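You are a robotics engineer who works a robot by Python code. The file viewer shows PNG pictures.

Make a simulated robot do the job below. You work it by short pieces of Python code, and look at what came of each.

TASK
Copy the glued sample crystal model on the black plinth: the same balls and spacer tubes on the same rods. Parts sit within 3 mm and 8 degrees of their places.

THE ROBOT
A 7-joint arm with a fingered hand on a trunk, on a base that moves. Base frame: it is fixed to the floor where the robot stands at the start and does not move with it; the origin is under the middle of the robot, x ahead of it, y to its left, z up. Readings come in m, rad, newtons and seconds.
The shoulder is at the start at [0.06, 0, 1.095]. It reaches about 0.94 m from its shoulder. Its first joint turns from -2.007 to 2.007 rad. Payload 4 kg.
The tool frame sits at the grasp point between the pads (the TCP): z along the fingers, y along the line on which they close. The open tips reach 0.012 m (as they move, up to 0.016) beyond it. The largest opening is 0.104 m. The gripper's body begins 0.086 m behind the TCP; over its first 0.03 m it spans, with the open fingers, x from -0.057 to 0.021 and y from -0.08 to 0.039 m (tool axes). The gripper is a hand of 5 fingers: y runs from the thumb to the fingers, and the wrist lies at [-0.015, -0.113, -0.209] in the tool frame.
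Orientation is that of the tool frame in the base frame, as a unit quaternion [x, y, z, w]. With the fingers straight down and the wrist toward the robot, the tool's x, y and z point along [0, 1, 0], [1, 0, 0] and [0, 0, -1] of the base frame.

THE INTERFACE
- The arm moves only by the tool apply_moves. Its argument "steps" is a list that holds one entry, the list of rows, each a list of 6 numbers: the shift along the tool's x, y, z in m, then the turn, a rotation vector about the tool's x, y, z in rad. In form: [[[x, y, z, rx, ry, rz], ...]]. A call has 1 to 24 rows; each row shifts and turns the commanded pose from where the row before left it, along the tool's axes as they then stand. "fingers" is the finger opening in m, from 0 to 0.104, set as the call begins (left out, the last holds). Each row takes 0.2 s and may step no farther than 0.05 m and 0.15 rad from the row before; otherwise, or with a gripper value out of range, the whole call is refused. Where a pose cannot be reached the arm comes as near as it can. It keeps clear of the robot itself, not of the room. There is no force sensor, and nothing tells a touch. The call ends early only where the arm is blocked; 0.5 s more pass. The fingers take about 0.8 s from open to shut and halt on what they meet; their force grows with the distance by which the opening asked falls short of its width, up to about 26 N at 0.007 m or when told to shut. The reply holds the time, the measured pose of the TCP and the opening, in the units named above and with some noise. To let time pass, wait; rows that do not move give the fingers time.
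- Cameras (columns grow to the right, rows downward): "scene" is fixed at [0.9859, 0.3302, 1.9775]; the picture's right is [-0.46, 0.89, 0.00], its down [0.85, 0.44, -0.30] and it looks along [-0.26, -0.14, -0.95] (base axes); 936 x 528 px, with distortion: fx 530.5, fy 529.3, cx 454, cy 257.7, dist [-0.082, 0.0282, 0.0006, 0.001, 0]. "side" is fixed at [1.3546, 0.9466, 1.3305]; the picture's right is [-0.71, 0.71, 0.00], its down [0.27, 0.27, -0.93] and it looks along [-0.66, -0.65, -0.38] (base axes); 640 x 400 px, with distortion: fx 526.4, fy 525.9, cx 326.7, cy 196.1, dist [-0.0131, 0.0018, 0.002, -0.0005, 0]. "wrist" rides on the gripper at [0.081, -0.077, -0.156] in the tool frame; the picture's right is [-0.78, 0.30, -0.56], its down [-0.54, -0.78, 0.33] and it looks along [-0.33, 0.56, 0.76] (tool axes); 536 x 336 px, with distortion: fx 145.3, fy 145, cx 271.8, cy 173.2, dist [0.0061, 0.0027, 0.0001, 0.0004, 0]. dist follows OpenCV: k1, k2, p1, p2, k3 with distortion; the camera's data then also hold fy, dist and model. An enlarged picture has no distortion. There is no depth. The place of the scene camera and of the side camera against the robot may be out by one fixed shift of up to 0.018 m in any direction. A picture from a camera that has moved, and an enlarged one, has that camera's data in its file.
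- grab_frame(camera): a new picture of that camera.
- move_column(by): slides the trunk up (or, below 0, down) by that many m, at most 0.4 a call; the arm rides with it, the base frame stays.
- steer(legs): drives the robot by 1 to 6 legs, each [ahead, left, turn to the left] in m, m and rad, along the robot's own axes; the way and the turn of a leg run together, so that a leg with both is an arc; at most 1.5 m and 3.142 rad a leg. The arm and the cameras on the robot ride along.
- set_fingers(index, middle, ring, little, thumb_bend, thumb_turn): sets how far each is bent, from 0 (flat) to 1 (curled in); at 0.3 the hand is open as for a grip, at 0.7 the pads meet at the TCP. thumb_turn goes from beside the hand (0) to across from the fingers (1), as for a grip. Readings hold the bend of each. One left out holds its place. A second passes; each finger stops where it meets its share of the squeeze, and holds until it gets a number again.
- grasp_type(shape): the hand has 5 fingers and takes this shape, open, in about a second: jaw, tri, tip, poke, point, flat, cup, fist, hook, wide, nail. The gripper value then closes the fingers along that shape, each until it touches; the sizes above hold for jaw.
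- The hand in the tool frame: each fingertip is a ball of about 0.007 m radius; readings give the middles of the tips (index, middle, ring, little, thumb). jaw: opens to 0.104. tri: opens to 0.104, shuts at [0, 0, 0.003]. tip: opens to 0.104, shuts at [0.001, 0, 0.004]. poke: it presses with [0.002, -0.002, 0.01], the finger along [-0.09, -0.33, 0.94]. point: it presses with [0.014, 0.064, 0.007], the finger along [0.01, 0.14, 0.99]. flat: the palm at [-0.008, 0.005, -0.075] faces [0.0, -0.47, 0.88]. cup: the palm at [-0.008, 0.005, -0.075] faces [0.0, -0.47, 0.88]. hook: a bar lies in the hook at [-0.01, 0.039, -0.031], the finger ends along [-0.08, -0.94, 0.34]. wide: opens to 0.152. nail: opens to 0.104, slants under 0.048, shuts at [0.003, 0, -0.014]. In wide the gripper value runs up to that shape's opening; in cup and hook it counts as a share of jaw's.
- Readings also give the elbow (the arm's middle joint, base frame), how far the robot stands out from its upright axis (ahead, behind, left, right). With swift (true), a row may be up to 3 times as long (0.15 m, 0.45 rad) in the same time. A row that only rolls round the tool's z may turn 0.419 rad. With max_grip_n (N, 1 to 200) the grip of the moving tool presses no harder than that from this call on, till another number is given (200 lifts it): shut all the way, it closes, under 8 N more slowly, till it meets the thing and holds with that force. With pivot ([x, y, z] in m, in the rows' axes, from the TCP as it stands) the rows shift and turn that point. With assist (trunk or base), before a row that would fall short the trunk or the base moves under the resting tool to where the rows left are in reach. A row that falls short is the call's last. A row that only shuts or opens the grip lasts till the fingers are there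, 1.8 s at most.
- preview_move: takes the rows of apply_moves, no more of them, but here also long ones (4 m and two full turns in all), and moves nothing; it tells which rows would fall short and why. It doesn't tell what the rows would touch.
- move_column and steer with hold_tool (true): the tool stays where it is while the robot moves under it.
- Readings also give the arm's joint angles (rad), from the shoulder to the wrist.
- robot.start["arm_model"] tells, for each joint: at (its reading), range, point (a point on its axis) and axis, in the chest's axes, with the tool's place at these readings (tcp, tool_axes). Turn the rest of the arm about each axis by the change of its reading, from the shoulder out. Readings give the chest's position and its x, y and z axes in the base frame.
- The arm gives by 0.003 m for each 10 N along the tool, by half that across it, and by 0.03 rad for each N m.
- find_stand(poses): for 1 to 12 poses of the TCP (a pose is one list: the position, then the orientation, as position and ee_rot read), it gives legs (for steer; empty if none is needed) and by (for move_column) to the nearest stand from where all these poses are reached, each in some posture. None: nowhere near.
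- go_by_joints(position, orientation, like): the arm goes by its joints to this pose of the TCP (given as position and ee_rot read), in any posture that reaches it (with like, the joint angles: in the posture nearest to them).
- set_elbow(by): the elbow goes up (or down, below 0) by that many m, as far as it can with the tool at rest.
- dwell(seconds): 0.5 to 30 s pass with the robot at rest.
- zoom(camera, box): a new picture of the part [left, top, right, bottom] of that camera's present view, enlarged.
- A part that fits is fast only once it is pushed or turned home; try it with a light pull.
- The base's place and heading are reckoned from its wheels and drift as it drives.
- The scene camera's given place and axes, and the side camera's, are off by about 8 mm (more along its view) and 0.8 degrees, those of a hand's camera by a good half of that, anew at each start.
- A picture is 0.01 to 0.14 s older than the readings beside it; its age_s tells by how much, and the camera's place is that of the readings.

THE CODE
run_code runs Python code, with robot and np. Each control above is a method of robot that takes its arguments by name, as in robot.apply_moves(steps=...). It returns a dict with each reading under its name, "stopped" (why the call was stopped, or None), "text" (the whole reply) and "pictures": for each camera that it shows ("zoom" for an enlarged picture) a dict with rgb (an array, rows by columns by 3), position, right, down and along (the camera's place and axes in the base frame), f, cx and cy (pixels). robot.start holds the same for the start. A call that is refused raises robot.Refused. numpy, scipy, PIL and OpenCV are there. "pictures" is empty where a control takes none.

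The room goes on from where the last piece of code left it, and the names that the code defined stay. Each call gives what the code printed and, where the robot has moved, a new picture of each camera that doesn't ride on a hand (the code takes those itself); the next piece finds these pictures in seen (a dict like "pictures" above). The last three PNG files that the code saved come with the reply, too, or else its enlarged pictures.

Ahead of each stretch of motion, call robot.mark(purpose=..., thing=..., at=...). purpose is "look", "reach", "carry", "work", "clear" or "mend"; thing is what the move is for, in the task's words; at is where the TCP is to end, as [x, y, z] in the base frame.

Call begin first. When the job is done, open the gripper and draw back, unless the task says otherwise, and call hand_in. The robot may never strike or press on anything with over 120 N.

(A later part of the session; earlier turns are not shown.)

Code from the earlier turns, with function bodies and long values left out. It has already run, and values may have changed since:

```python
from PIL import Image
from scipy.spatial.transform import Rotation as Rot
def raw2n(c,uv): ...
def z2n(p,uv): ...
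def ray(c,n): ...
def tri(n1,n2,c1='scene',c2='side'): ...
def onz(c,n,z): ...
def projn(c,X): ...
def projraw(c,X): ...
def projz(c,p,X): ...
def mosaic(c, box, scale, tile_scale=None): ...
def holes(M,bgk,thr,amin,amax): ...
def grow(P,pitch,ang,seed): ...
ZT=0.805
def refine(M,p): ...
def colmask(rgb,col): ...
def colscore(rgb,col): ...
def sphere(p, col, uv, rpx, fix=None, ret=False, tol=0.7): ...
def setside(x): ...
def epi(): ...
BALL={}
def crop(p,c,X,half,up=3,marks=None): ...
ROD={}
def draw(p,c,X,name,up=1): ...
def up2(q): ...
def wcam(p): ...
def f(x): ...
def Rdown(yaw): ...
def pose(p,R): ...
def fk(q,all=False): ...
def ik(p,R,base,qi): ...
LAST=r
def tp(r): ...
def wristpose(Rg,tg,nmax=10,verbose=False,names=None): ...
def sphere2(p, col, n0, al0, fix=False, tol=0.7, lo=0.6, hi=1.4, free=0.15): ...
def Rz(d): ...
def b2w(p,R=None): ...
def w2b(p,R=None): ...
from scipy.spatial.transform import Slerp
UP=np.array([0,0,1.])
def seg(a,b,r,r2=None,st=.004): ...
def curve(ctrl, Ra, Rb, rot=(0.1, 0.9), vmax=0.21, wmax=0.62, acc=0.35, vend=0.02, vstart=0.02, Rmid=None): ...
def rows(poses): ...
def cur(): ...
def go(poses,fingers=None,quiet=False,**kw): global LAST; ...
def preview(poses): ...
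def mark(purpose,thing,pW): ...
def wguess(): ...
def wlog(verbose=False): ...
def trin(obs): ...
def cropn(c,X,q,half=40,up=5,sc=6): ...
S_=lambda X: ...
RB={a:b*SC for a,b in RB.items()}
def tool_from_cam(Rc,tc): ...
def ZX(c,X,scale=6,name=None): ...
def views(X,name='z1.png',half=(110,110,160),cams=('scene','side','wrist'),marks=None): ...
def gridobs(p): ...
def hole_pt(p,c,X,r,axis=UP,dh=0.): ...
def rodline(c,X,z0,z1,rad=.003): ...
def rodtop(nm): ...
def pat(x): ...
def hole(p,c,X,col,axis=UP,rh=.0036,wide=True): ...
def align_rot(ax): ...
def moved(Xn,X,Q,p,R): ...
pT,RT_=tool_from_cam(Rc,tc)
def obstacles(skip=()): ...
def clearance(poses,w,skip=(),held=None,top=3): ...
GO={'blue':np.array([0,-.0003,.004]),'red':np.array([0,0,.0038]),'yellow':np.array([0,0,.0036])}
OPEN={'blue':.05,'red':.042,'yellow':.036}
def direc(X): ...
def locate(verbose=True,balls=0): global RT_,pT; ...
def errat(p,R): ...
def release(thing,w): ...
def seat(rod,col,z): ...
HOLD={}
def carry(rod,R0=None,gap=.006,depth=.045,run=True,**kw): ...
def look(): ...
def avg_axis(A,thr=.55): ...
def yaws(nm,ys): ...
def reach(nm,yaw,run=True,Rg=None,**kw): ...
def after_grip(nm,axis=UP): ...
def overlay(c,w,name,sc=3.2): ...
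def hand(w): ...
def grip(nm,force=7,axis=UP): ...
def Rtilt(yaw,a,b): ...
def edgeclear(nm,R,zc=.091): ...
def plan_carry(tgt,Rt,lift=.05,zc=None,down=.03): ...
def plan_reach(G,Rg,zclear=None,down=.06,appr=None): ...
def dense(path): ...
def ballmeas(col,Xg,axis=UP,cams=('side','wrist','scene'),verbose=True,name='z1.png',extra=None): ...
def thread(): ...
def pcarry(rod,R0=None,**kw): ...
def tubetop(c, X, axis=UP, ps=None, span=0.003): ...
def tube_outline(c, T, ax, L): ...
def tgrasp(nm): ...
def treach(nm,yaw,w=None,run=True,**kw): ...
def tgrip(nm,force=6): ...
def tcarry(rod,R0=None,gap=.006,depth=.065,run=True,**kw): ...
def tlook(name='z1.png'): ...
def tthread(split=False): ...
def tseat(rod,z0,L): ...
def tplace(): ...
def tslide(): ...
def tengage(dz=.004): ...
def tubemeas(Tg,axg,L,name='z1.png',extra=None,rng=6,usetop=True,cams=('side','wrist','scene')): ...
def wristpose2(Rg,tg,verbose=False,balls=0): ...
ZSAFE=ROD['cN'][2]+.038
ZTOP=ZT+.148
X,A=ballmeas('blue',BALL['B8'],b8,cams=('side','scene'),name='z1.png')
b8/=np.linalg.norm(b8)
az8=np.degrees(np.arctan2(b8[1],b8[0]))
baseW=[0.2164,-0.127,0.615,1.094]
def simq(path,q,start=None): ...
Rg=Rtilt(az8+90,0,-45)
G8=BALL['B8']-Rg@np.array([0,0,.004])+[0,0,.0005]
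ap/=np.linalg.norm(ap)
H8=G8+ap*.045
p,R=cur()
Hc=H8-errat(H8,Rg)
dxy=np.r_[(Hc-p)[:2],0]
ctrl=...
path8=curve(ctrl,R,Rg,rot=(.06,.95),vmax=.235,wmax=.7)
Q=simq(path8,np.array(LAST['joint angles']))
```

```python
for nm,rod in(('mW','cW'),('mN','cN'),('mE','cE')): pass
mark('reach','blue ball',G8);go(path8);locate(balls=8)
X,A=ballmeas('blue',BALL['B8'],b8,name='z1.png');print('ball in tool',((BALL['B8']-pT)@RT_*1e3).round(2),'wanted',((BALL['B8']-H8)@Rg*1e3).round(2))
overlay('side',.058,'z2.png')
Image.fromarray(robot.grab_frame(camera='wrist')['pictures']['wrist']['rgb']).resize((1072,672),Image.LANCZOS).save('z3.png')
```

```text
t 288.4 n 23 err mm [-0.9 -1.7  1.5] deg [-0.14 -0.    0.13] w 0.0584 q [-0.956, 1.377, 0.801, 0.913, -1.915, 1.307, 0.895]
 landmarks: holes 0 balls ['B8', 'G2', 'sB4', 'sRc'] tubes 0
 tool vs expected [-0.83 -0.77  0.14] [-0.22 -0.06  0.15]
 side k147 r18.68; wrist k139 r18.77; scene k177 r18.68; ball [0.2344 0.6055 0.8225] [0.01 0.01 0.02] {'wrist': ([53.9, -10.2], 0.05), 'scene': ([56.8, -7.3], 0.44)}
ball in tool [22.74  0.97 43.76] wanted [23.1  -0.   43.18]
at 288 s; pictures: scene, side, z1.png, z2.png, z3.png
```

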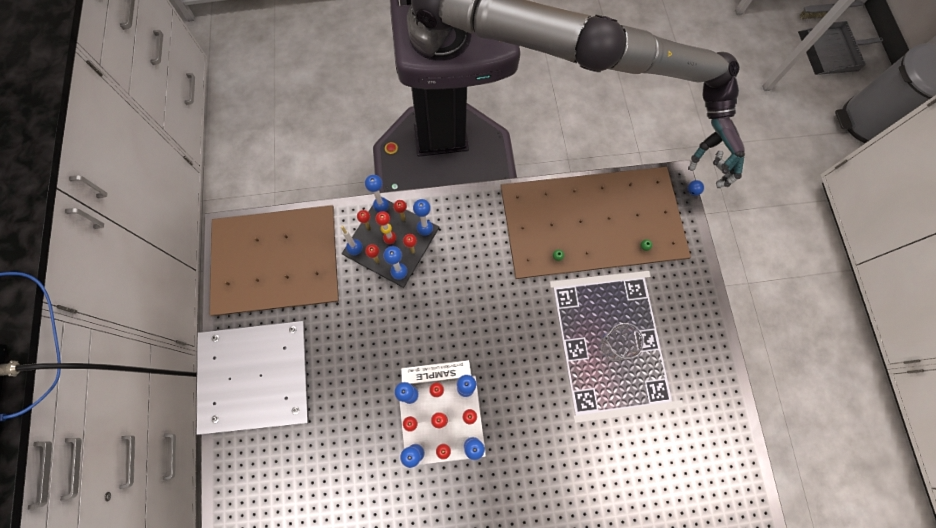

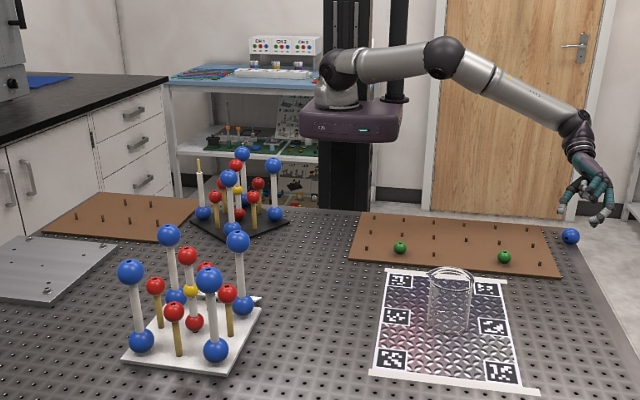

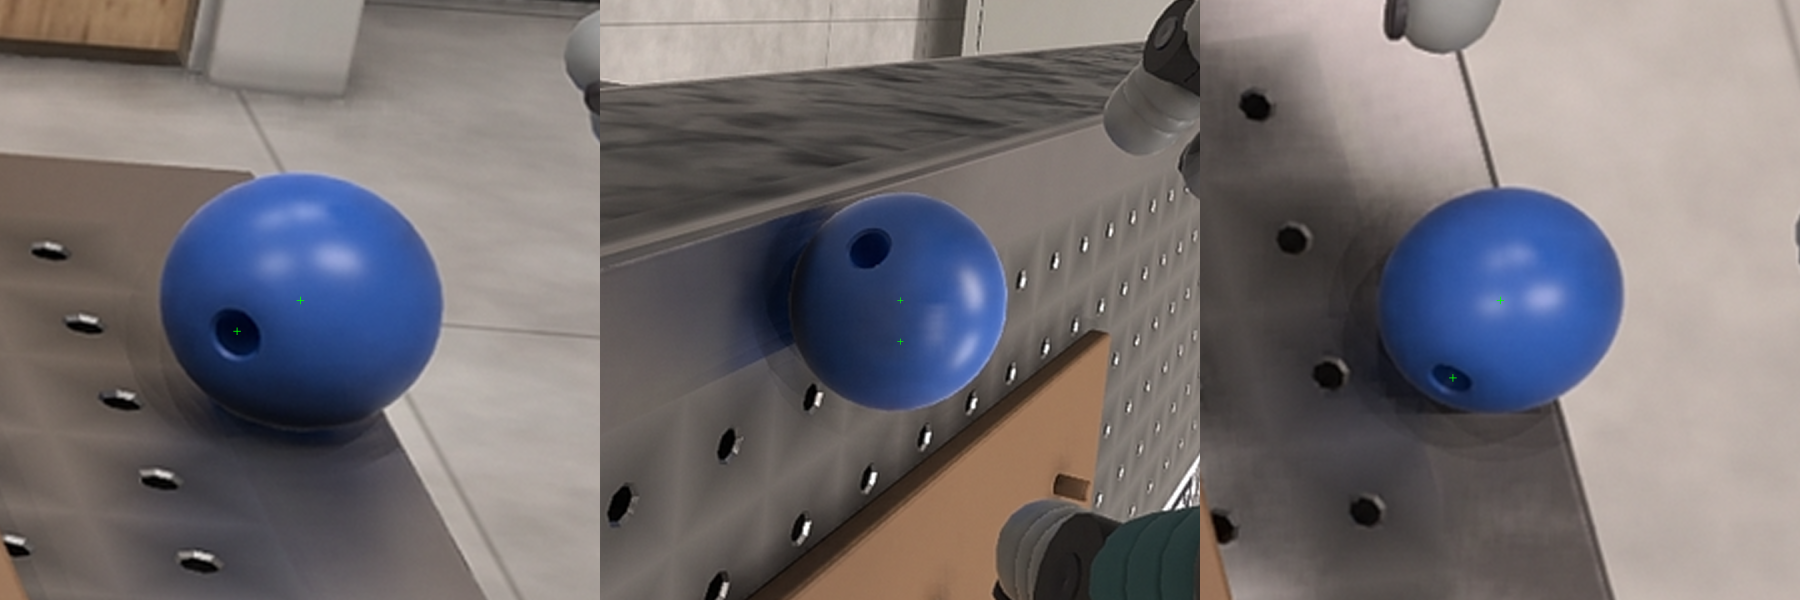

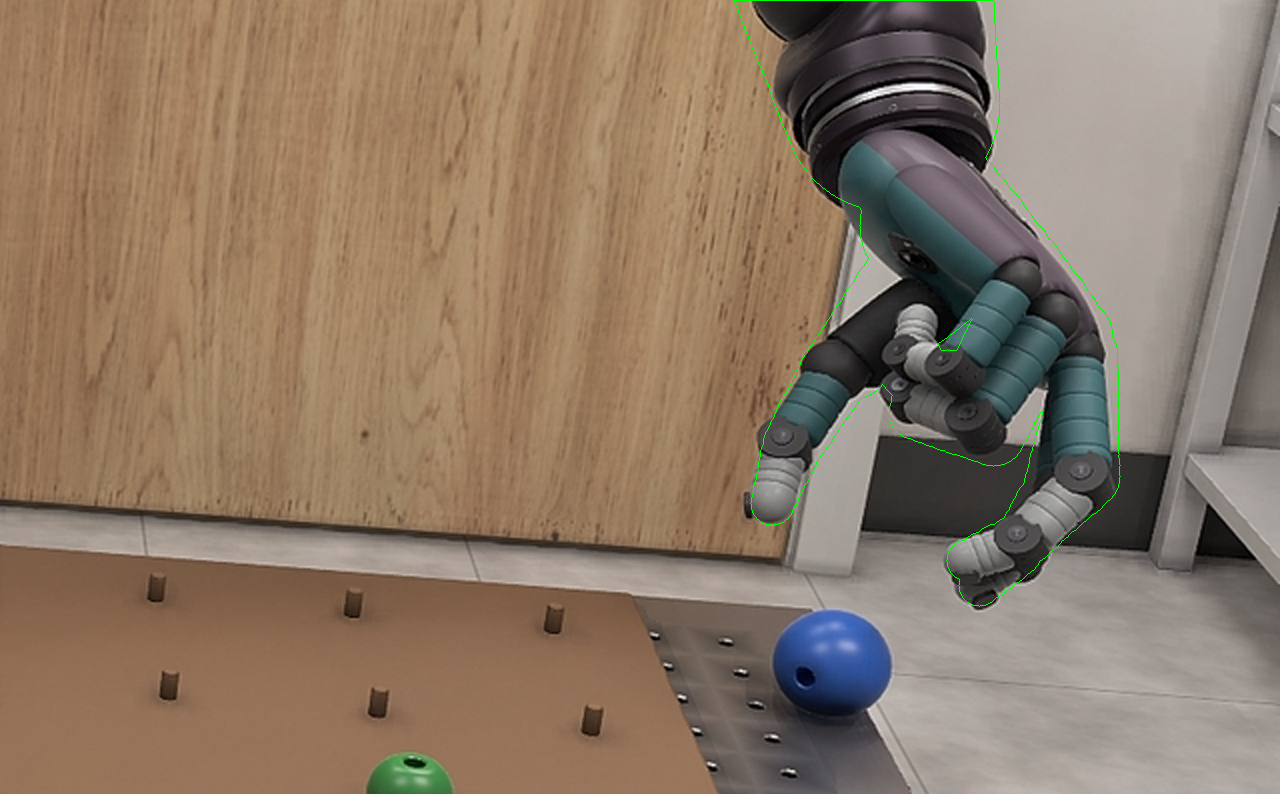

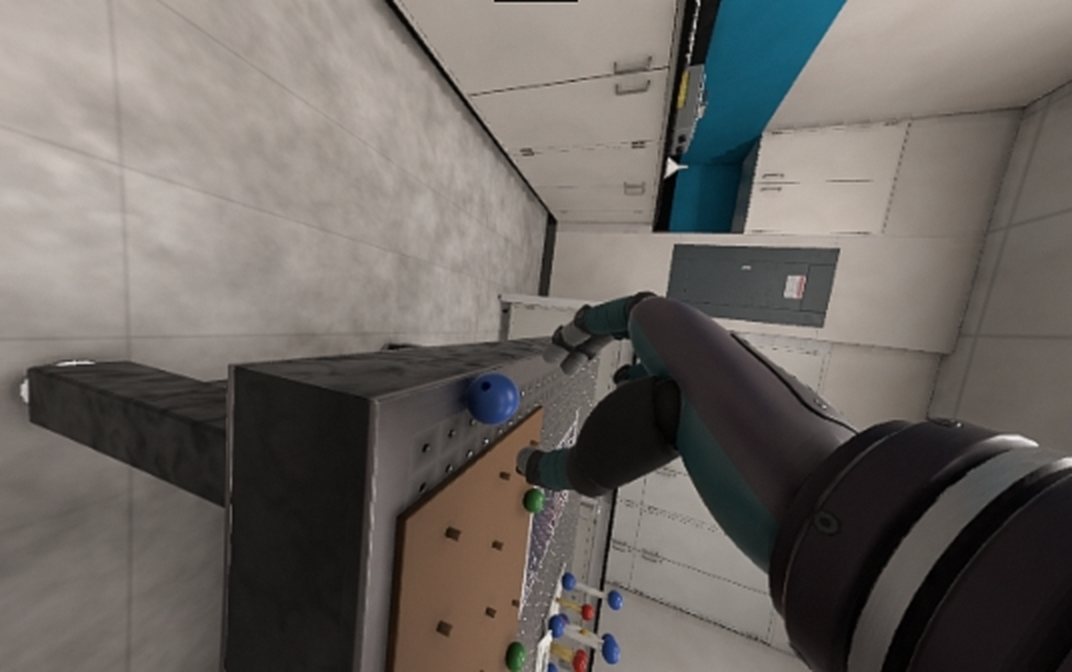

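```python
print(cur(), pT, G8, H8, ap, b8)
```

```text
(array([0.2238, 0.6093, 0.8689]), array([[-0.7007,  0.1339,  0.7007],
       [ 0.0947,  0.991 , -0.0947],
       [-0.7071, -0.    , -0.7071]])) [0.2195 0.6067 0.8695] [0.2316 0.6059 0.8258] [0.2203 0.6074 0.8694] [-0.2505  0.0338  0.9675] [ 0.9909 -0.1339  0.0125]
at 288 s; pictures: none, as the robot has not moved
```

```python
Rg=cur()[1]; pg=cur()[0]+(G8-pT)
desc=curve([cur()[0],pg],Rg,Rg,vmax=.08,acc=.15,vend=.01)
qn=np.array(LAST['joint angles']); qs=simq(desc,qn); qg=qs[-1]; print(len(desc),qg.round(2))
off=np.array([0,-.0003,.004]); ax=Rg.T@(-b8); print(ax)
def plan8(yaw,via=None,start=None,off=off,ax=ax,top=ZT+.25,vmax=.24,wmax=.72,rot=(.04,.96),Rmid=None):
    p,R=start or cur()
    R0=Rtilt(yaw,0,45);Rt=align_rot(R0@ax)@R0
    tgt=ROD['cS']+[0,0,RB['blue']+.008]-Rt@off; tgt=tgt-errat(tgt,Rt)
    d=np.r_[(tgt-p)[:2],0]
    ctrl=[p,p+[0,0,.03],p+[0,0,.07],np.r_[p[:2],top]+.2*d]
    if via is not None: ctrl+=[np.r_[via,top]]
    ctrl+=[np.r_[tgt[:2],top]-.1*d,np.r_[tgt[:2],top-.01],tgt+[0,0,.012],tgt]
    return curve(ctrl,R,Rt,rot=rot,vmax=vmax,wmax=wmax,Rmid=Rmid),Rt
held=np.array([[*off,RB['blue']]])
for yaw in (10,20,25,35,45):
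  for via in (None,(.62,.38)):
    pth,Rt=plan8(yaw,via,(pg,Rg))
    Q=simq(pth,qg,(pg,Rg))
    dq=np.abs(np.diff(np.vstack([qg,Q]),axis=0))
    print(yaw,via,len(pth),'rot',np.degrees(Rot.from_matrix(Rt@Rg.T).magnitude()).round(0),'maxdq',dq.max(0).round(2),'sum',dq.sum().round(1),'\n   min',Q.min(0).round(2),'max',Q.max(0).round(2),'end',Q[-1].round(2))
print([ (j['range']) for j in robot.start['arm_model']['joints']] if isinstance(robot.start['arm_model'],dict) and 'joints' in robot.start['arm_model'] else robot.start['arm_model'])
```

```text
5 [-0.96  1.47  0.77  0.86 -1.95  1.26  0.93]
[ 0.7159 -0.     -0.6982]
10 None 24 rot 111.0 maxdq [0.36 0.12 0.21 0.17 0.11 0.26 0.11] sum 13.3 
   min [-0.96  0.35  0.78  0.87 -2.32 -0.64  0.9 ] max [ 1.72  1.44  1.71  2.36 -1.77  1.32  2.26] end [ 1.52  0.78  0.78  1.8  -2.32 -0.6   2.19]
10 (0.62, 0.38) 25 rot 111.0 maxdq [0.19 0.12 0.22 0.16 0.14 0.26 0.16] sum 11.1 
   min [-0.96  0.4   0.62  0.87 -2.17 -0.71  0.9 ] max [ 1.43  1.44  1.31  2.11 -1.7   1.32  2.17] end [ 1.42  0.72  0.62  1.8  -2.17 -0.67  2.09]
20 None 24 rot 106.0 maxdq [0.32 0.26 0.14 0.17 0.23 0.18 0.32] sum 13.5 
   min [-0.96  0.41  0.78  0.87 -1.94  0.2   0.2 ] max [ 1.78  1.59  1.71  2.31 -0.89  1.32  1.71] end [ 1.77  1.59  1.65  1.68 -0.92  0.89  0.2 ]
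20 (0.62, 0.38) 25 rot 106.0 maxdq [0.19 0.15 0.1  0.16 0.16 0.13 0.19] sum 11.6 
   min [-0.96  0.64  0.78  0.87 -1.94  0.3   0.19] max [ 1.78  1.58  1.7   2.03 -0.87  1.32  1.42] end [ 1.78  1.58  1.64  1.68 -0.9   0.88  0.19]
25 None 24 rot 104.0 maxdq [0.32 0.22 0.13 0.17 0.19 0.17 0.29] sum 13.2 
   min [-0.96  0.44  0.78  0.87 -1.94  0.31  0.11] max [ 1.75  1.62  1.73  2.29 -0.85  1.31  1.6 ] end [ 1.73  1.62  1.67  1.61 -0.88  0.98  0.11]
25 (0.62, 0.38) 25 rot 104.0 maxdq [0.18 0.14 0.09 0.17 0.13 0.13 0.17] sum 11.4 
   min [-0.96  0.66  0.78  0.87 -1.94  0.37  0.1 ] max [ 1.74  1.6   1.72  1.99 -0.82  1.32  1.31] end [ 1.74  1.6   1.65  1.61 -0.85  0.97  0.1 ]
35 None 24 rot 100.0 maxdq [0.3  0.2  0.13 0.17 0.14 0.17 0.23] sum 12.8 
   min [-0.96  0.51  0.78  0.87 -1.94  0.42 -0.05] max [ 1.67  1.64  1.76  2.23 -0.79  1.31  1.41] end [ 1.65  1.64  1.7   1.47 -0.82  1.16 -0.05]
35 (0.62, 0.38) 25 rot 100.0 maxdq [0.19 0.12 0.08 0.17 0.11 0.12 0.15] sum 11.2 
   min [-0.96  0.69  0.78  0.87 -1.94  0.49 -0.07] max [ 1.66  1.61  1.73  1.91 -0.75  1.31  1.19] end [ 1.65  1.61  1.68  1.47 -0.78  1.14 -0.07]
45 None 24 rot 97.0 maxdq [0.28 0.18 0.12 0.17 0.12 0.15 0.21] sum 12.6 
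   min [-0.96  0.56  0.78  0.87 -1.94  0.5  -0.2 ] max [ 1.58  1.64  1.78  2.18 -0.73  1.34  1.28] end [ 1.55  1.64  1.72  1.33 -0.76  1.33 -0.2 ]
45 (0.62, 0.38) 25 rot 97.0 maxdq [0.19 0.12 0.08 0.17 0.11 0.12 0.15] sum 11.1 
   min [-0.96  0.72  0.78  0.87 -1.94  0.58 -0.22] max [ 1.57  1.62  1.74  1.84 -0.7   1.32  1.11] end [ 1.55  1.62  1.69  1.33 -0.73  1.31 -0.22]
{'at': [0.95435, 0.04555, 0.82397, 2.09474, 0.14032, 0.37891, -0.25517], 'range': [[-1.95477, 1.95477], [-0.31416, 2.70526], [-2.56563, 2.56563], [0.03491, 2.6529], [-2.86234, 2.86234], [-2.00713, 2.00713], [-3.00197, 3.00197]], 'point': [[0.0592, -0.0005, -0.0998], [0.0592, -0.0006, 0.0002], [0.0618, -0.0045, 0.105], [0.0681, -0.0137, 0.3498], [0.1628, -0.0242, 0.2909], [0.364, -0.0463, 0.1657], [0.4062, -0.0463, 0.1098]], 'axis': [[0.0008, 0.0005, -1.0], [0.8159, 0.5782, 0.0009], [0.0256, -0.0377, 0.999], [0.1303, 0.9909, 0.034], [0.8454, -0.0931, -0.526], [0.2015, 0.9675, 0.1525], [0.6024, 0.0004, -0.7982]], 'slides': [False, False, False, False, False, False, False], 'tcp': [0.4776, -0.0312, -0.0434], 'tool_axes': [[0.0, 1.0, 0.0005], [1.0, 0.0, 0.0008], [0.0008, 0.0005, -1.0]]}
at 288 s; pictures: none, as the robot has not moved
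```

```python
print(clearance([(a+pT-cur()[0],b) for a,b in desc[-2:]],.058,skip=['B8']))
mark('reach','blue ball',pg)
go(desc)
locate(balls=8)
print('ball in tool',((BALL['B8']-pT)@RT_*1e3).round(2), 'wanted',GO['blue']*1e3)
```

```text
[('table', 4.3), ('pegs', 50.1), ('G2', 181.9)]
t 289.9 n 5 err mm [ 0.2 -2.   1. ] deg [-0.08  0.14  0.03] w 0.0584 q [-0.944, 1.45, 0.784, 0.895, -1.963, 1.267, 0.942]
 landmarks: holes 0 balls ['B8', 'G2'] tubes 0
 tool vs expected [ 0.65 -0.9  -0.31] [-0.05 -0.05  0.06]
ball in tool [0.5  0.43 3.49] wanted [ 0.  -0.3  4. ]
at 290 s; pictures: scene, side, 1281_zoom.png, 1282_zoom.png, 1283_zoom.png
```

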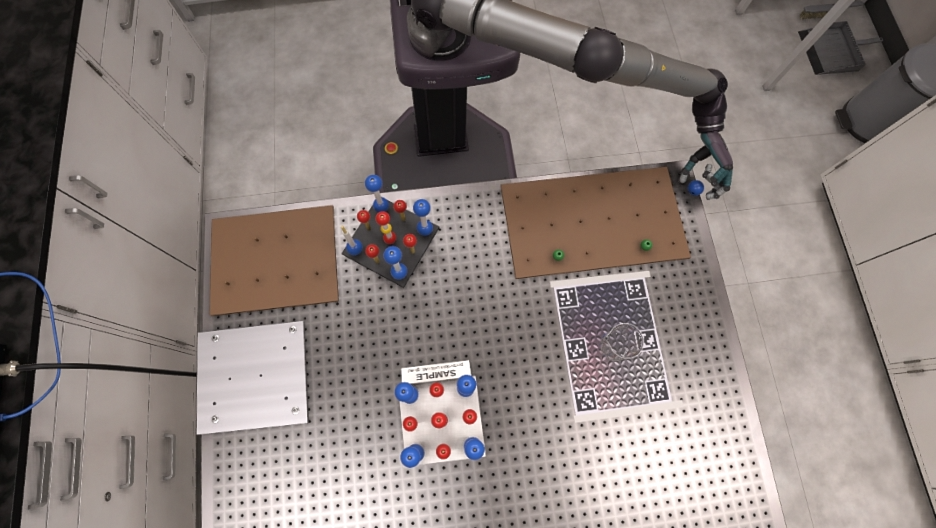

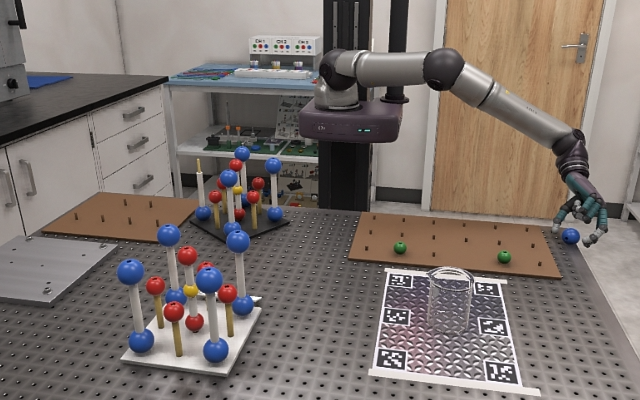

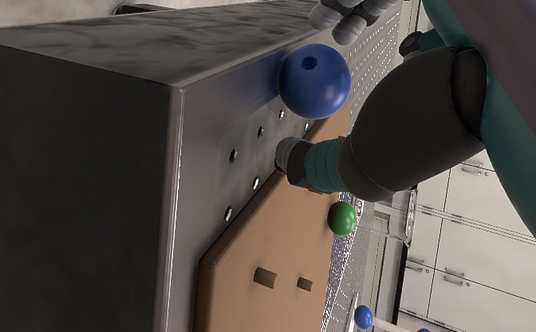

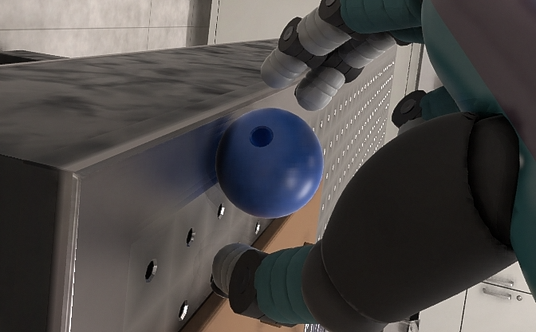

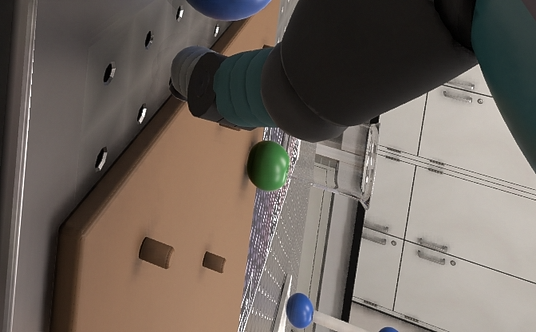

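```python
grip('B8',axis=-b8)
print(HOLD, LAST['width'])
```

```text
t 292.0 n 4 err mm [ 1.4 -2.8  2.4] deg [-0.08  0.14  0.03] w 0.0291 q [-0.946, 1.452, 0.784, 0.892, -1.962, 1.267, 0.941]
 tips [[0.0087, 0.0194, 0.0041], [-0.0091, 0.0203, 0.0039]] [-0.0003, -0.0248, 0.0031]
 landmarks: holes 0 balls ['G2'] tubes 0
 side k106 r18.68; wrist k94 r18.83; scene k136 r18.68; ball [0.2341 0.604  0.8226] [0.19 0.25 0.08] {'wrist': ([-56.8, 7.5], 0.51), 'scene': ([-45.8, 26.5], 0.05)}
 moved [-0.25 -1.48  0.15] in tool [ 0.1  -2.1   4.38]
{'col': 'blue', 'L': 0.0356, 'top': array([-0.0011,  0.0005, -0.0088]), 'ax': array([ 0.7147, -0.0015, -0.6995]), 'rod': 'cE', 'depth': 0.0125, 'T': array([0.6935, 0.0097, 0.9442]), 'B': array([0.6932, 0.0098, 0.9086]), 'axw': array([ 0.0095, -0.0012,  1.    ]), 'off': array([ 0.0001, -0.0021,  0.0044]), 'X': array([0.7545, 0.0674, 0.9921]), 'A': {'side': (array([-0.2863, -0.4308,  0.8558]), np.float32(0.40561044)), 'wrist': (array([-0.0105, -0.0153,  0.9998]), np.float32(0.7047836)), 'scene': (array([-0.0059, -0.0258,  0.9997]), np.float32(0.7657509))}} 0.0291
at 292 s; pictures: scene, side, z1.png
```

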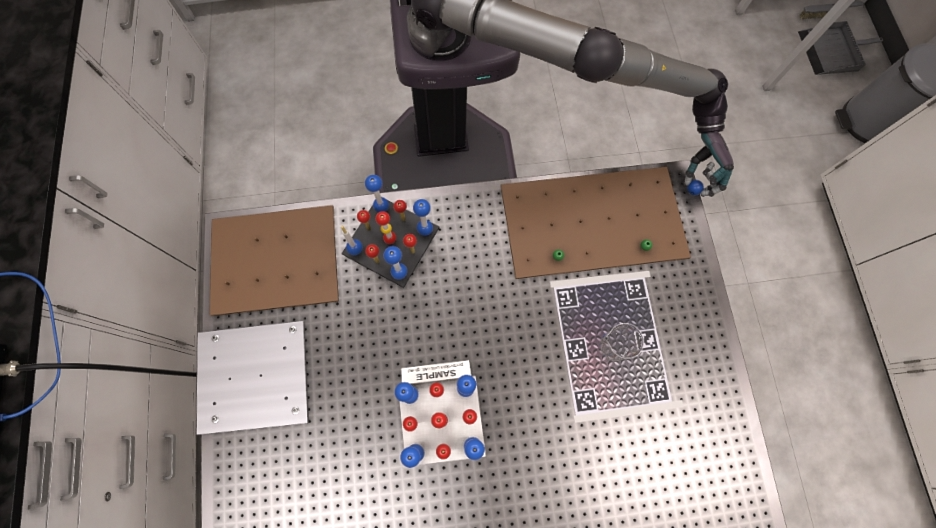

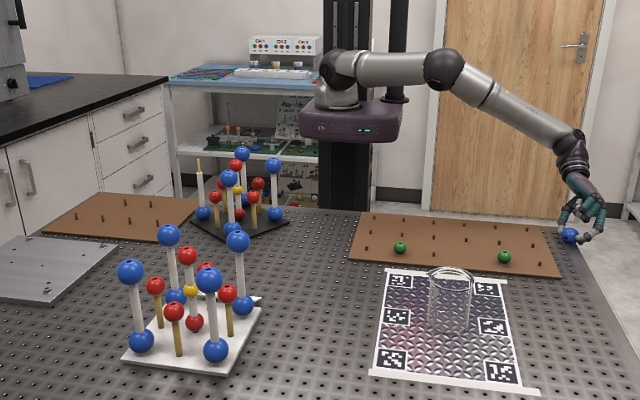

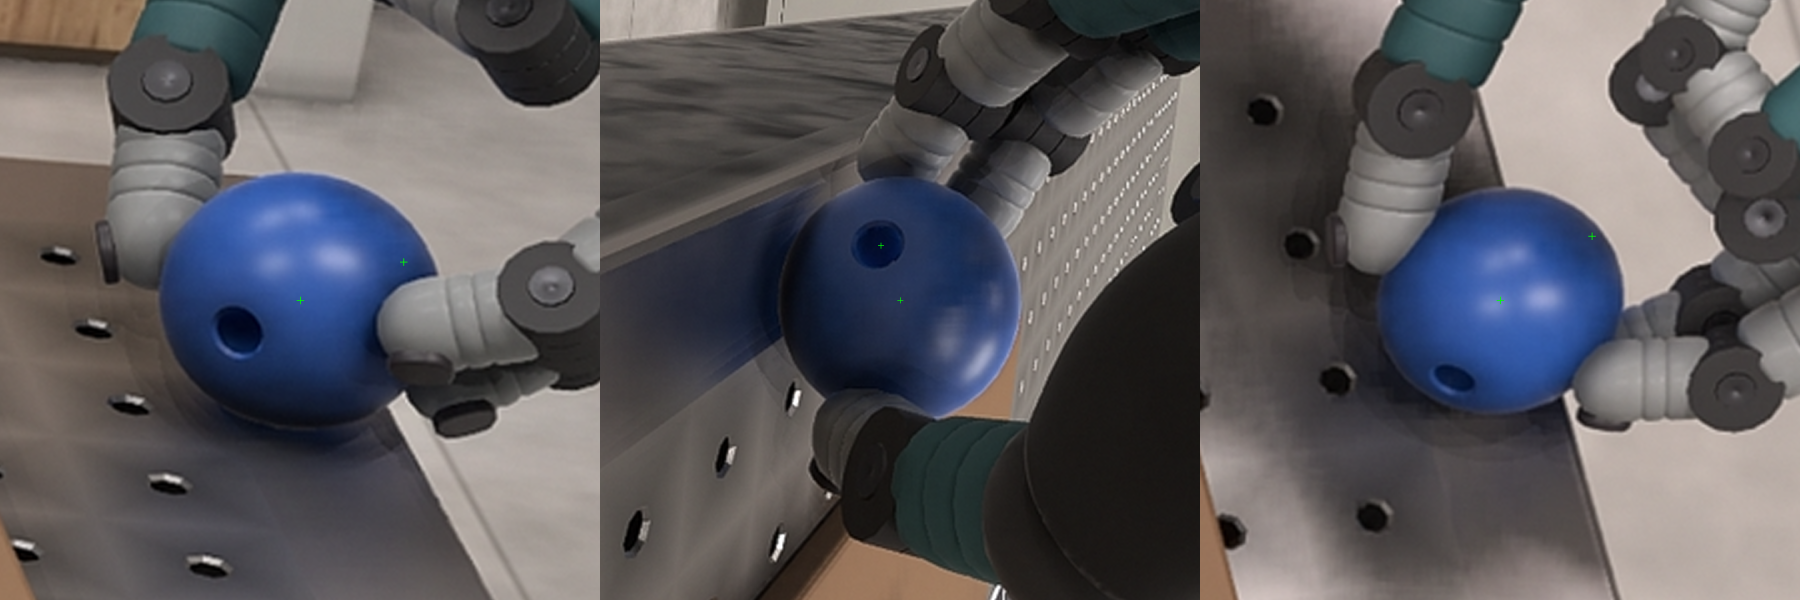

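```python
qg=np.array(LAST['joint angles'])
held=np.array([[*HOLD['off'],RB['blue']]])
print(list(obstacles(()).keys()))
for yaw,via in ((30,(.56,.36)),(25,(.56,.36)),(30,None)):
    pth,Rt=plan8(yaw,via,None,HOLD['off'],HOLD['ax'])
    Q=simq(pth,qg);dq=np.abs(np.diff(np.vstack([qg,Q]),axis=0))
    print(yaw,via,len(pth),'maxdq',dq.max(0).round(2),'q6min',Q[:,5].min().round(2),'end',Q[-1].round(2))
    print('  ',clearance(dense(pth[3:]),.03,held=held,top=6))
    print('  ',robot.preview_move(steps=[rows(pth)[0][:24]])['text'][:300])
    print('  steps',np.round([np.linalg.norm(r[:3]) for r in rows(pth)[0]],3).max(),np.round([np.linalg.norm(r[3:]) for r in rows(pth)[0]],3).max())
print(np.array([p for p,R in pth]).round(3))
print(errat(pth[-1][0],Rt))
```

```text
['cW', 'cS', 'cN', 'cE', 'C', 'eSW', 'eNW', 'eSE', 'eNE', 'G2', 'G1', 'sample', 'beaker', 'pegs']
30 (0.56, 0.36) 24 maxdq [0.22 0.16 0.07 0.17 0.13 0.14 0.19] q6min 0.43 end [ 1.69  1.62  1.68  1.53 -0.84  1.07  0.02]
   [('cS', 5.0), ('table', 52.9), ('C', 61.2), ('pegs', 66.9), ('cN', 69.8), ('cE', 75.8)]
   every row is in reach
fingertips at the last pose, as now bent (base frame): [[0.772, -0.034, 0.985], [0.779, -0.045, 0.972], [0.786, -0.109, 1.007], [0.792, -0.119, 1.003], [0.737, -0.064, 0.98]]
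  steps 0.047 0.114
25 (0.56, 0.36) 24 maxdq [0.22 0.17 0.07 0.17 0.15 0.14 0.21] q6min 0.37 end [ 1.73  1.61  1.67  1.6  -0.87  0.98  0.11]
   [('cS', 5.0), ('table', 52.9), ('C', 61.2), ('pegs', 66.9), ('cN', 69.8), ('cE', 76.0)]
   every row is in reach
fingertips at the last pose, as now bent (base frame): [[0.774, -0.036, 0.985], [0.779, -0.047, 0.972], [0.781, -0.111, 1.007], [0.786, -0.122, 1.003], [0.736, -0.062, 0.98]]
  steps 0.047 0.116
30 None 24 maxdq [0.3  0.19 0.13 0.17 0.16 0.16 0.25] q6min 0.42 end [ 1.68  1.64  1.7   1.53 -0.86  1.08  0.03]
   [('cS', 5.0), ('table', 51.4), ('C', 61.2), ('cN', 62.3), ('pegs', 66.5), ('cE', 80.5)]
   every row is in reach
fingertips at the last pose, as now bent (base frame): [[0.772, -0.034, 0.985], [0.779, -0.045, 0.972], [0.786, -0.109, 1.007], [0.792, -0.119, 1.003], [0.737, -0.064, 0.979]]
  steps 0.046 0.114
[[ 0.235  0.609  0.836]
 [ 0.237  0.608  0.86 ]
 [ 0.245  0.597  0.894]
 [ 0.262  0.575  0.93 ]
 [ 0.283  0.548  0.961]
 [ 0.307  0.517  0.986]
 [ 0.333  0.484  1.005]
 [ 0.36   0.449  1.02 ]
 [ 0.388  0.414  1.03 ]
 [ 0.416  0.377  1.038]
 [ 0.445  0.341  1.043]
 [ 0.473  0.305  1.047]
 [ 0.502  0.268  1.05 ]
 [ 0.53   0.232  1.052]
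 [ 0.559  0.195  1.053]
 [ 0.587  0.159  1.054]
 [ 0.616  0.122  1.054]
 [ 0.644  0.086  1.053]
 [ 0.673  0.049  1.053]
 [ 0.701  0.013  1.051]
 [ 0.729 -0.023  1.047]
 [ 0.749 -0.048  1.03 ]
 [ 0.753 -0.053  1.007]
 [ 0.753 -0.054  0.996]]
[0.0021 0.0003 0.0015]
at 292 s; pictures: scene, side
```

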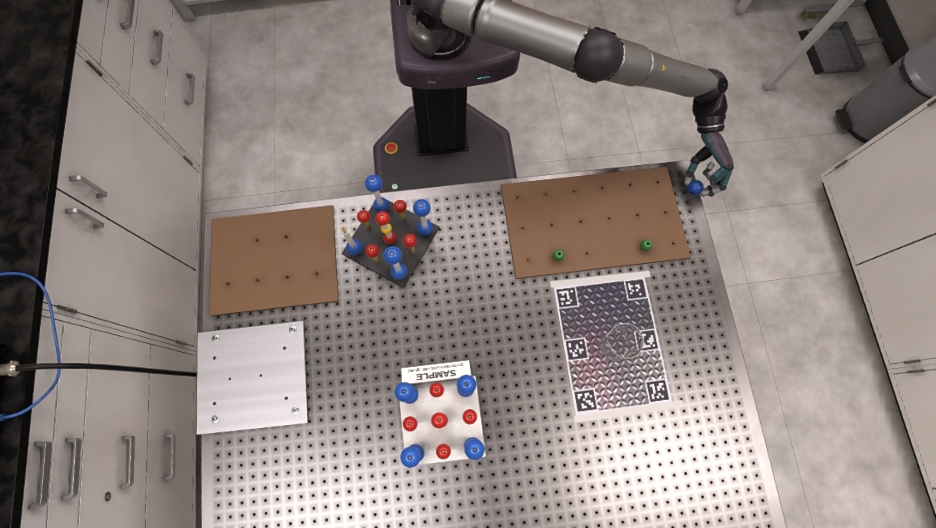

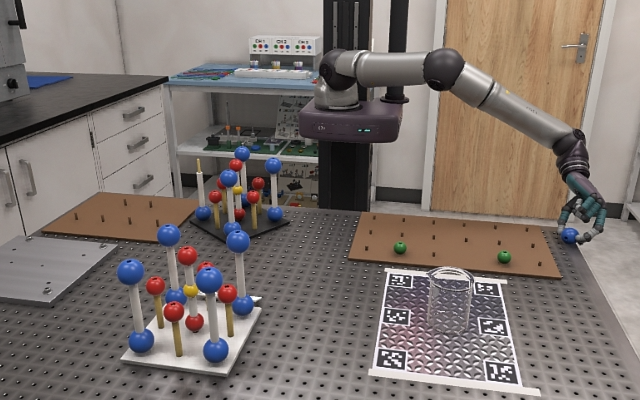

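```python
pth,Rt=plan8(30,(.56,.36),None,HOLD['off'],HOLD['ax'])
pth=[(p+np.array([0,0,.002])*(i>=len(pth)-3),R) for i,(p,R) in enumerate(pth)]
mark('carry','blue ball',pth[-1][0]);go(pth)
HOLD.update(rod='cS',depth=.0125);look()
```

```text
t 298.0 n 24 err mm [ 0.6 -2.8  0.9] deg [-0.21  0.23  0.01] w 0.0291 q [1.686, 1.6, 1.682, 1.529, -0.817, 1.072, 0.017]
 landmarks: holes 109 balls ['sB1', 'sB2', 'sRc', 'sB3', 'G1', 'sB4', 'G2'] tubes 0
 tool vs expected [-0.85 -1.49 -0.58] [-0.36  0.23  0.16]
 side k118 r18.68; wrist k143 r18.74; scene k139 r18.68; ball [ 0.7511 -0.053   0.9963] [0.19 0.05 0.19] {'wrist': ([-3.0, 1.8], 0.83), 'scene': ([-2.5, 3.5], 0.83)}
 to rod [-0.72 -1.47 28.41] in tool [ 0.3  -1.95  4.15]
at 298 s; pictures: scene, side, z1.png
```

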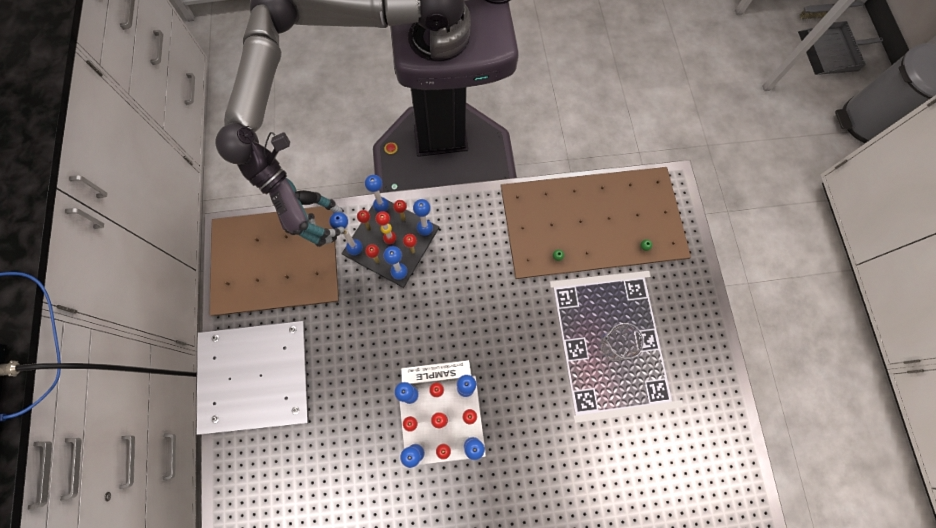

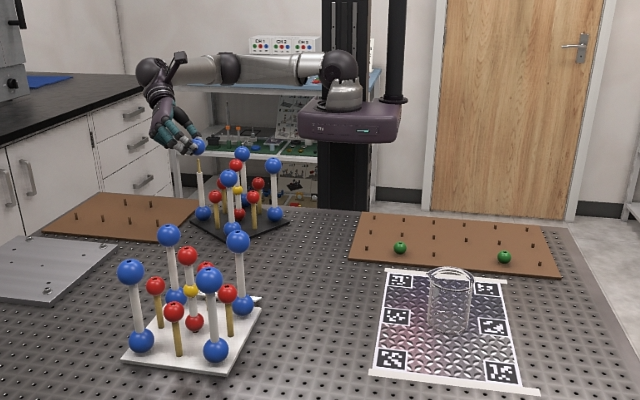

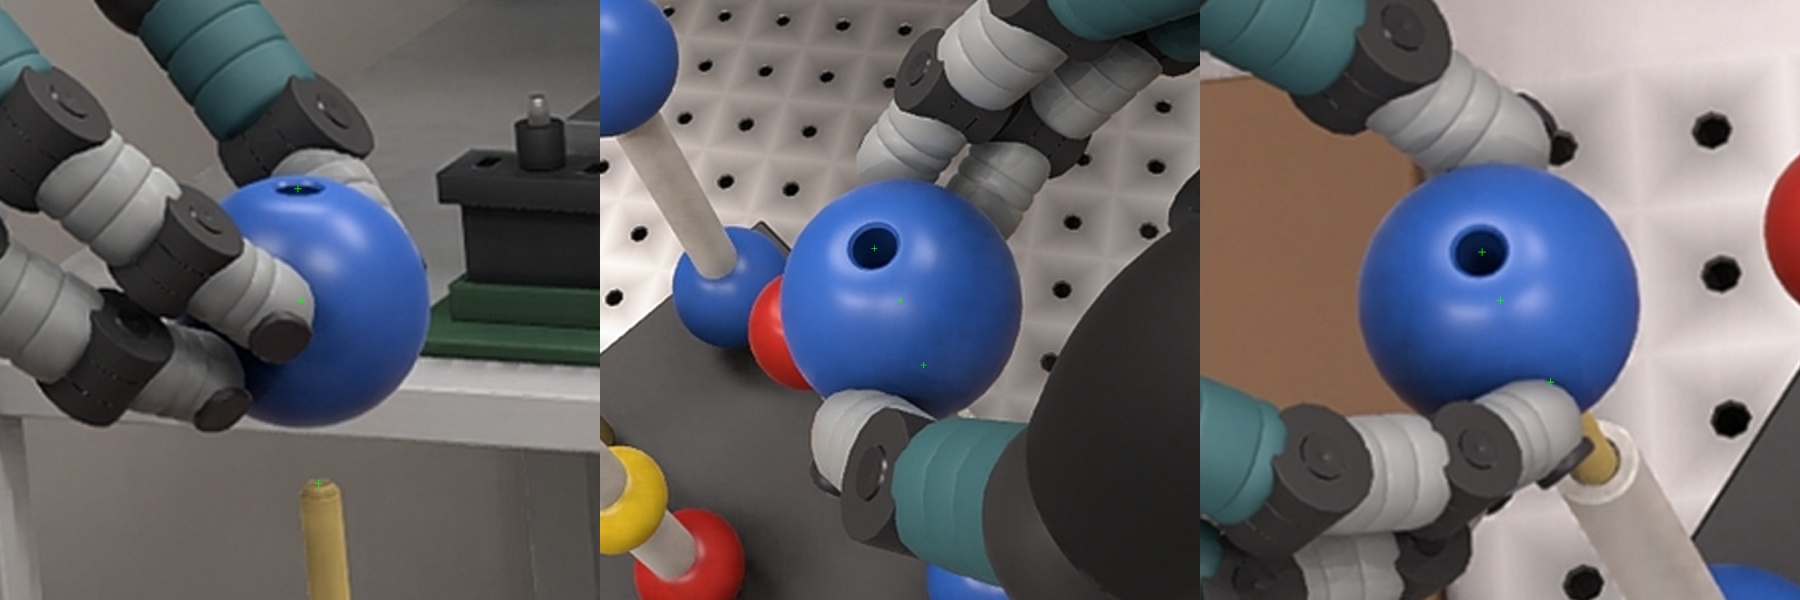

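```python
print(np.degrees(Rot.from_matrix(align_rot(avg_axis(HOLD['A']))).as_rotvec()))
thread()
```

```text
[2.6431 2.7487 0.    ]
 thread [('eSW', 49.5), ('eSE', 57.7), ('C', 61.3)]
t 299.7 n 6 err mm [ 1.  -2.4  1.3] deg [-0.02  0.04 -0.02] w 0.0291 q [1.676, 1.7, 1.637, 1.492, -0.829, 1.07, -0.028]
 threaded: off [0.22 0.29 0.14] in tool [ 0.71 -2.39  3.99]
at 300 s; pictures: scene, side, z2.png
```

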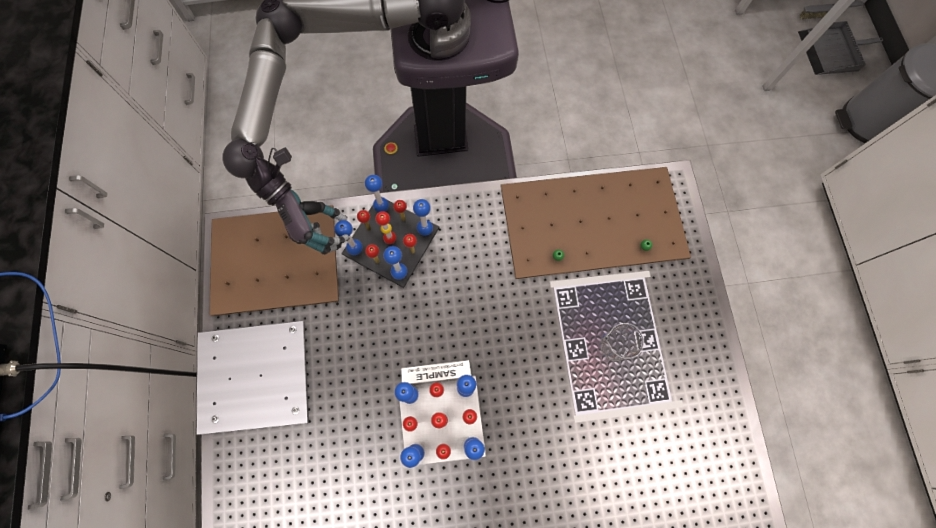

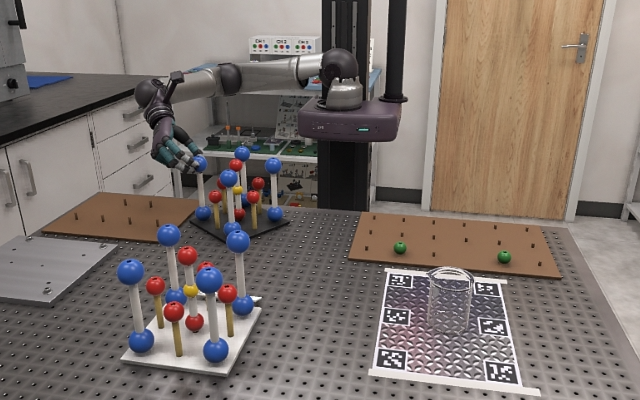

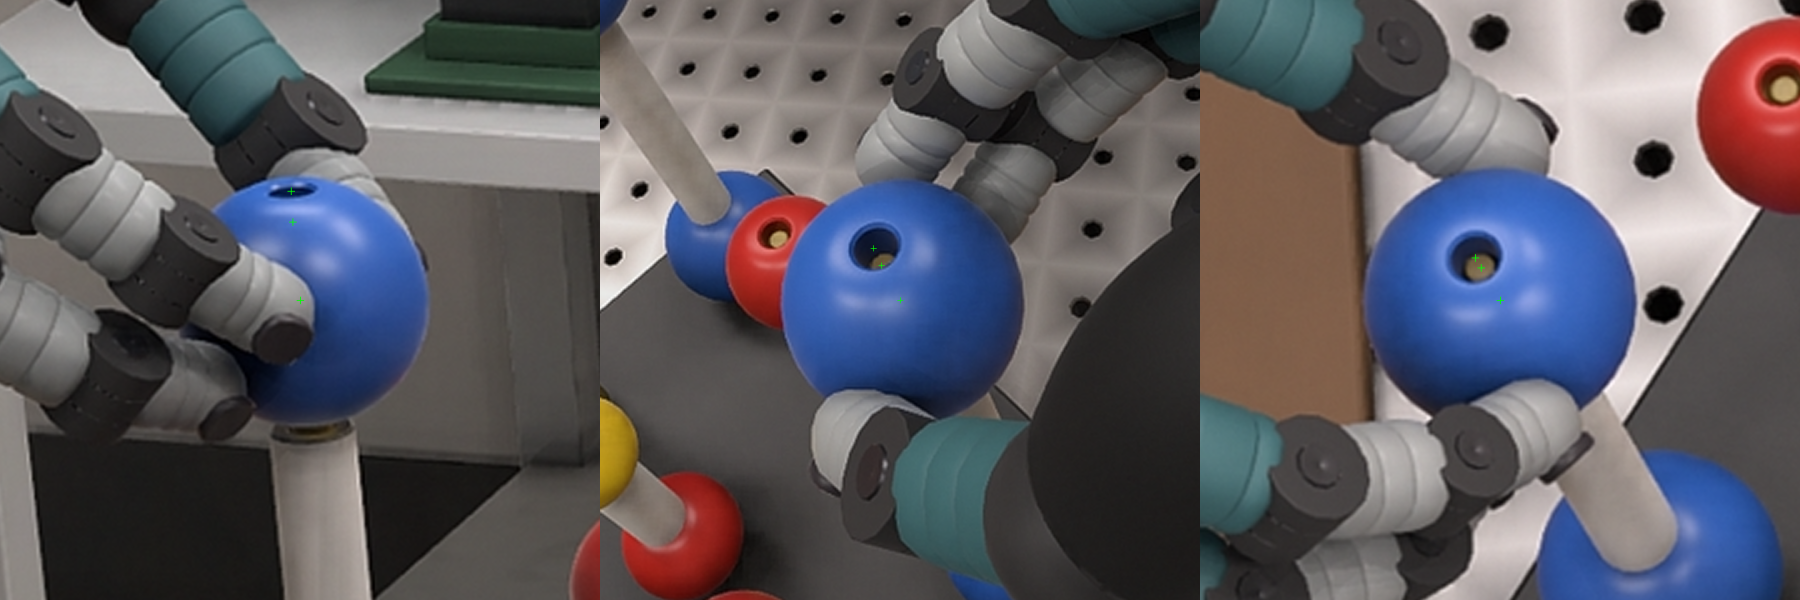

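```python
release('blue ball',.05)
seat('cS','blue',ZTOP)
p,R=cur();back=-R[:,2]
ret=curve([p,p+back*.03,p+back*.08+[0,0,.01],p+back*.12+[0,0,.05]],R,R,vmax=.16,acc=.3)
print(len(ret),ret[-1][0],back)
print(clearance(dense([(a+errat(a,b),b) for a,b in ret]),.05,top=5))
print(clearance(ret[-1:],.05,top=3))
print(robot.preview_move(steps=[rows(ret)[0]])['text'][:200])
print(simq(ret,np.array(LAST['joint angles']))[-1].round(2))
```

```text
t 301.2 n 2 err mm [ 1.3 -1.7  0.4] deg [-0.04 -0.    0.03] w 0.0495 q [1.674, 1.7, 1.637, 1.492, -0.829, 1.07, -0.028]
 seated cS blue [0.2  0.45 0.16] height 148.2 [0.13 0.13]
7 [ 0.8008 -0.1301  1.0854] [ 0.3907 -0.6496  0.6522]
[('cS', 3.5), ('eSW', 55.7), ('eSE', 63.2), ('C', 65.2), ('cW', 73.0)]
[('cS', 133.0), ('cW', 186.5), ('C', 193.4)]
every row is in reach
fingertips at the last pose, as now bent (base frame): [[0.832, -0.104, 1.073], [0.837, -0.115, 1.061], [0.834, -0.182, 1.088], [0.84, -0.193, 1.084], [0.78, -0.143, 1.069]]
[ 1.58  1.51  1.8   1.12 -0.69  1.38 -0.06]
at 301 s; pictures: scene, side, 1325_zoom.png, 1326_zoom.png
```

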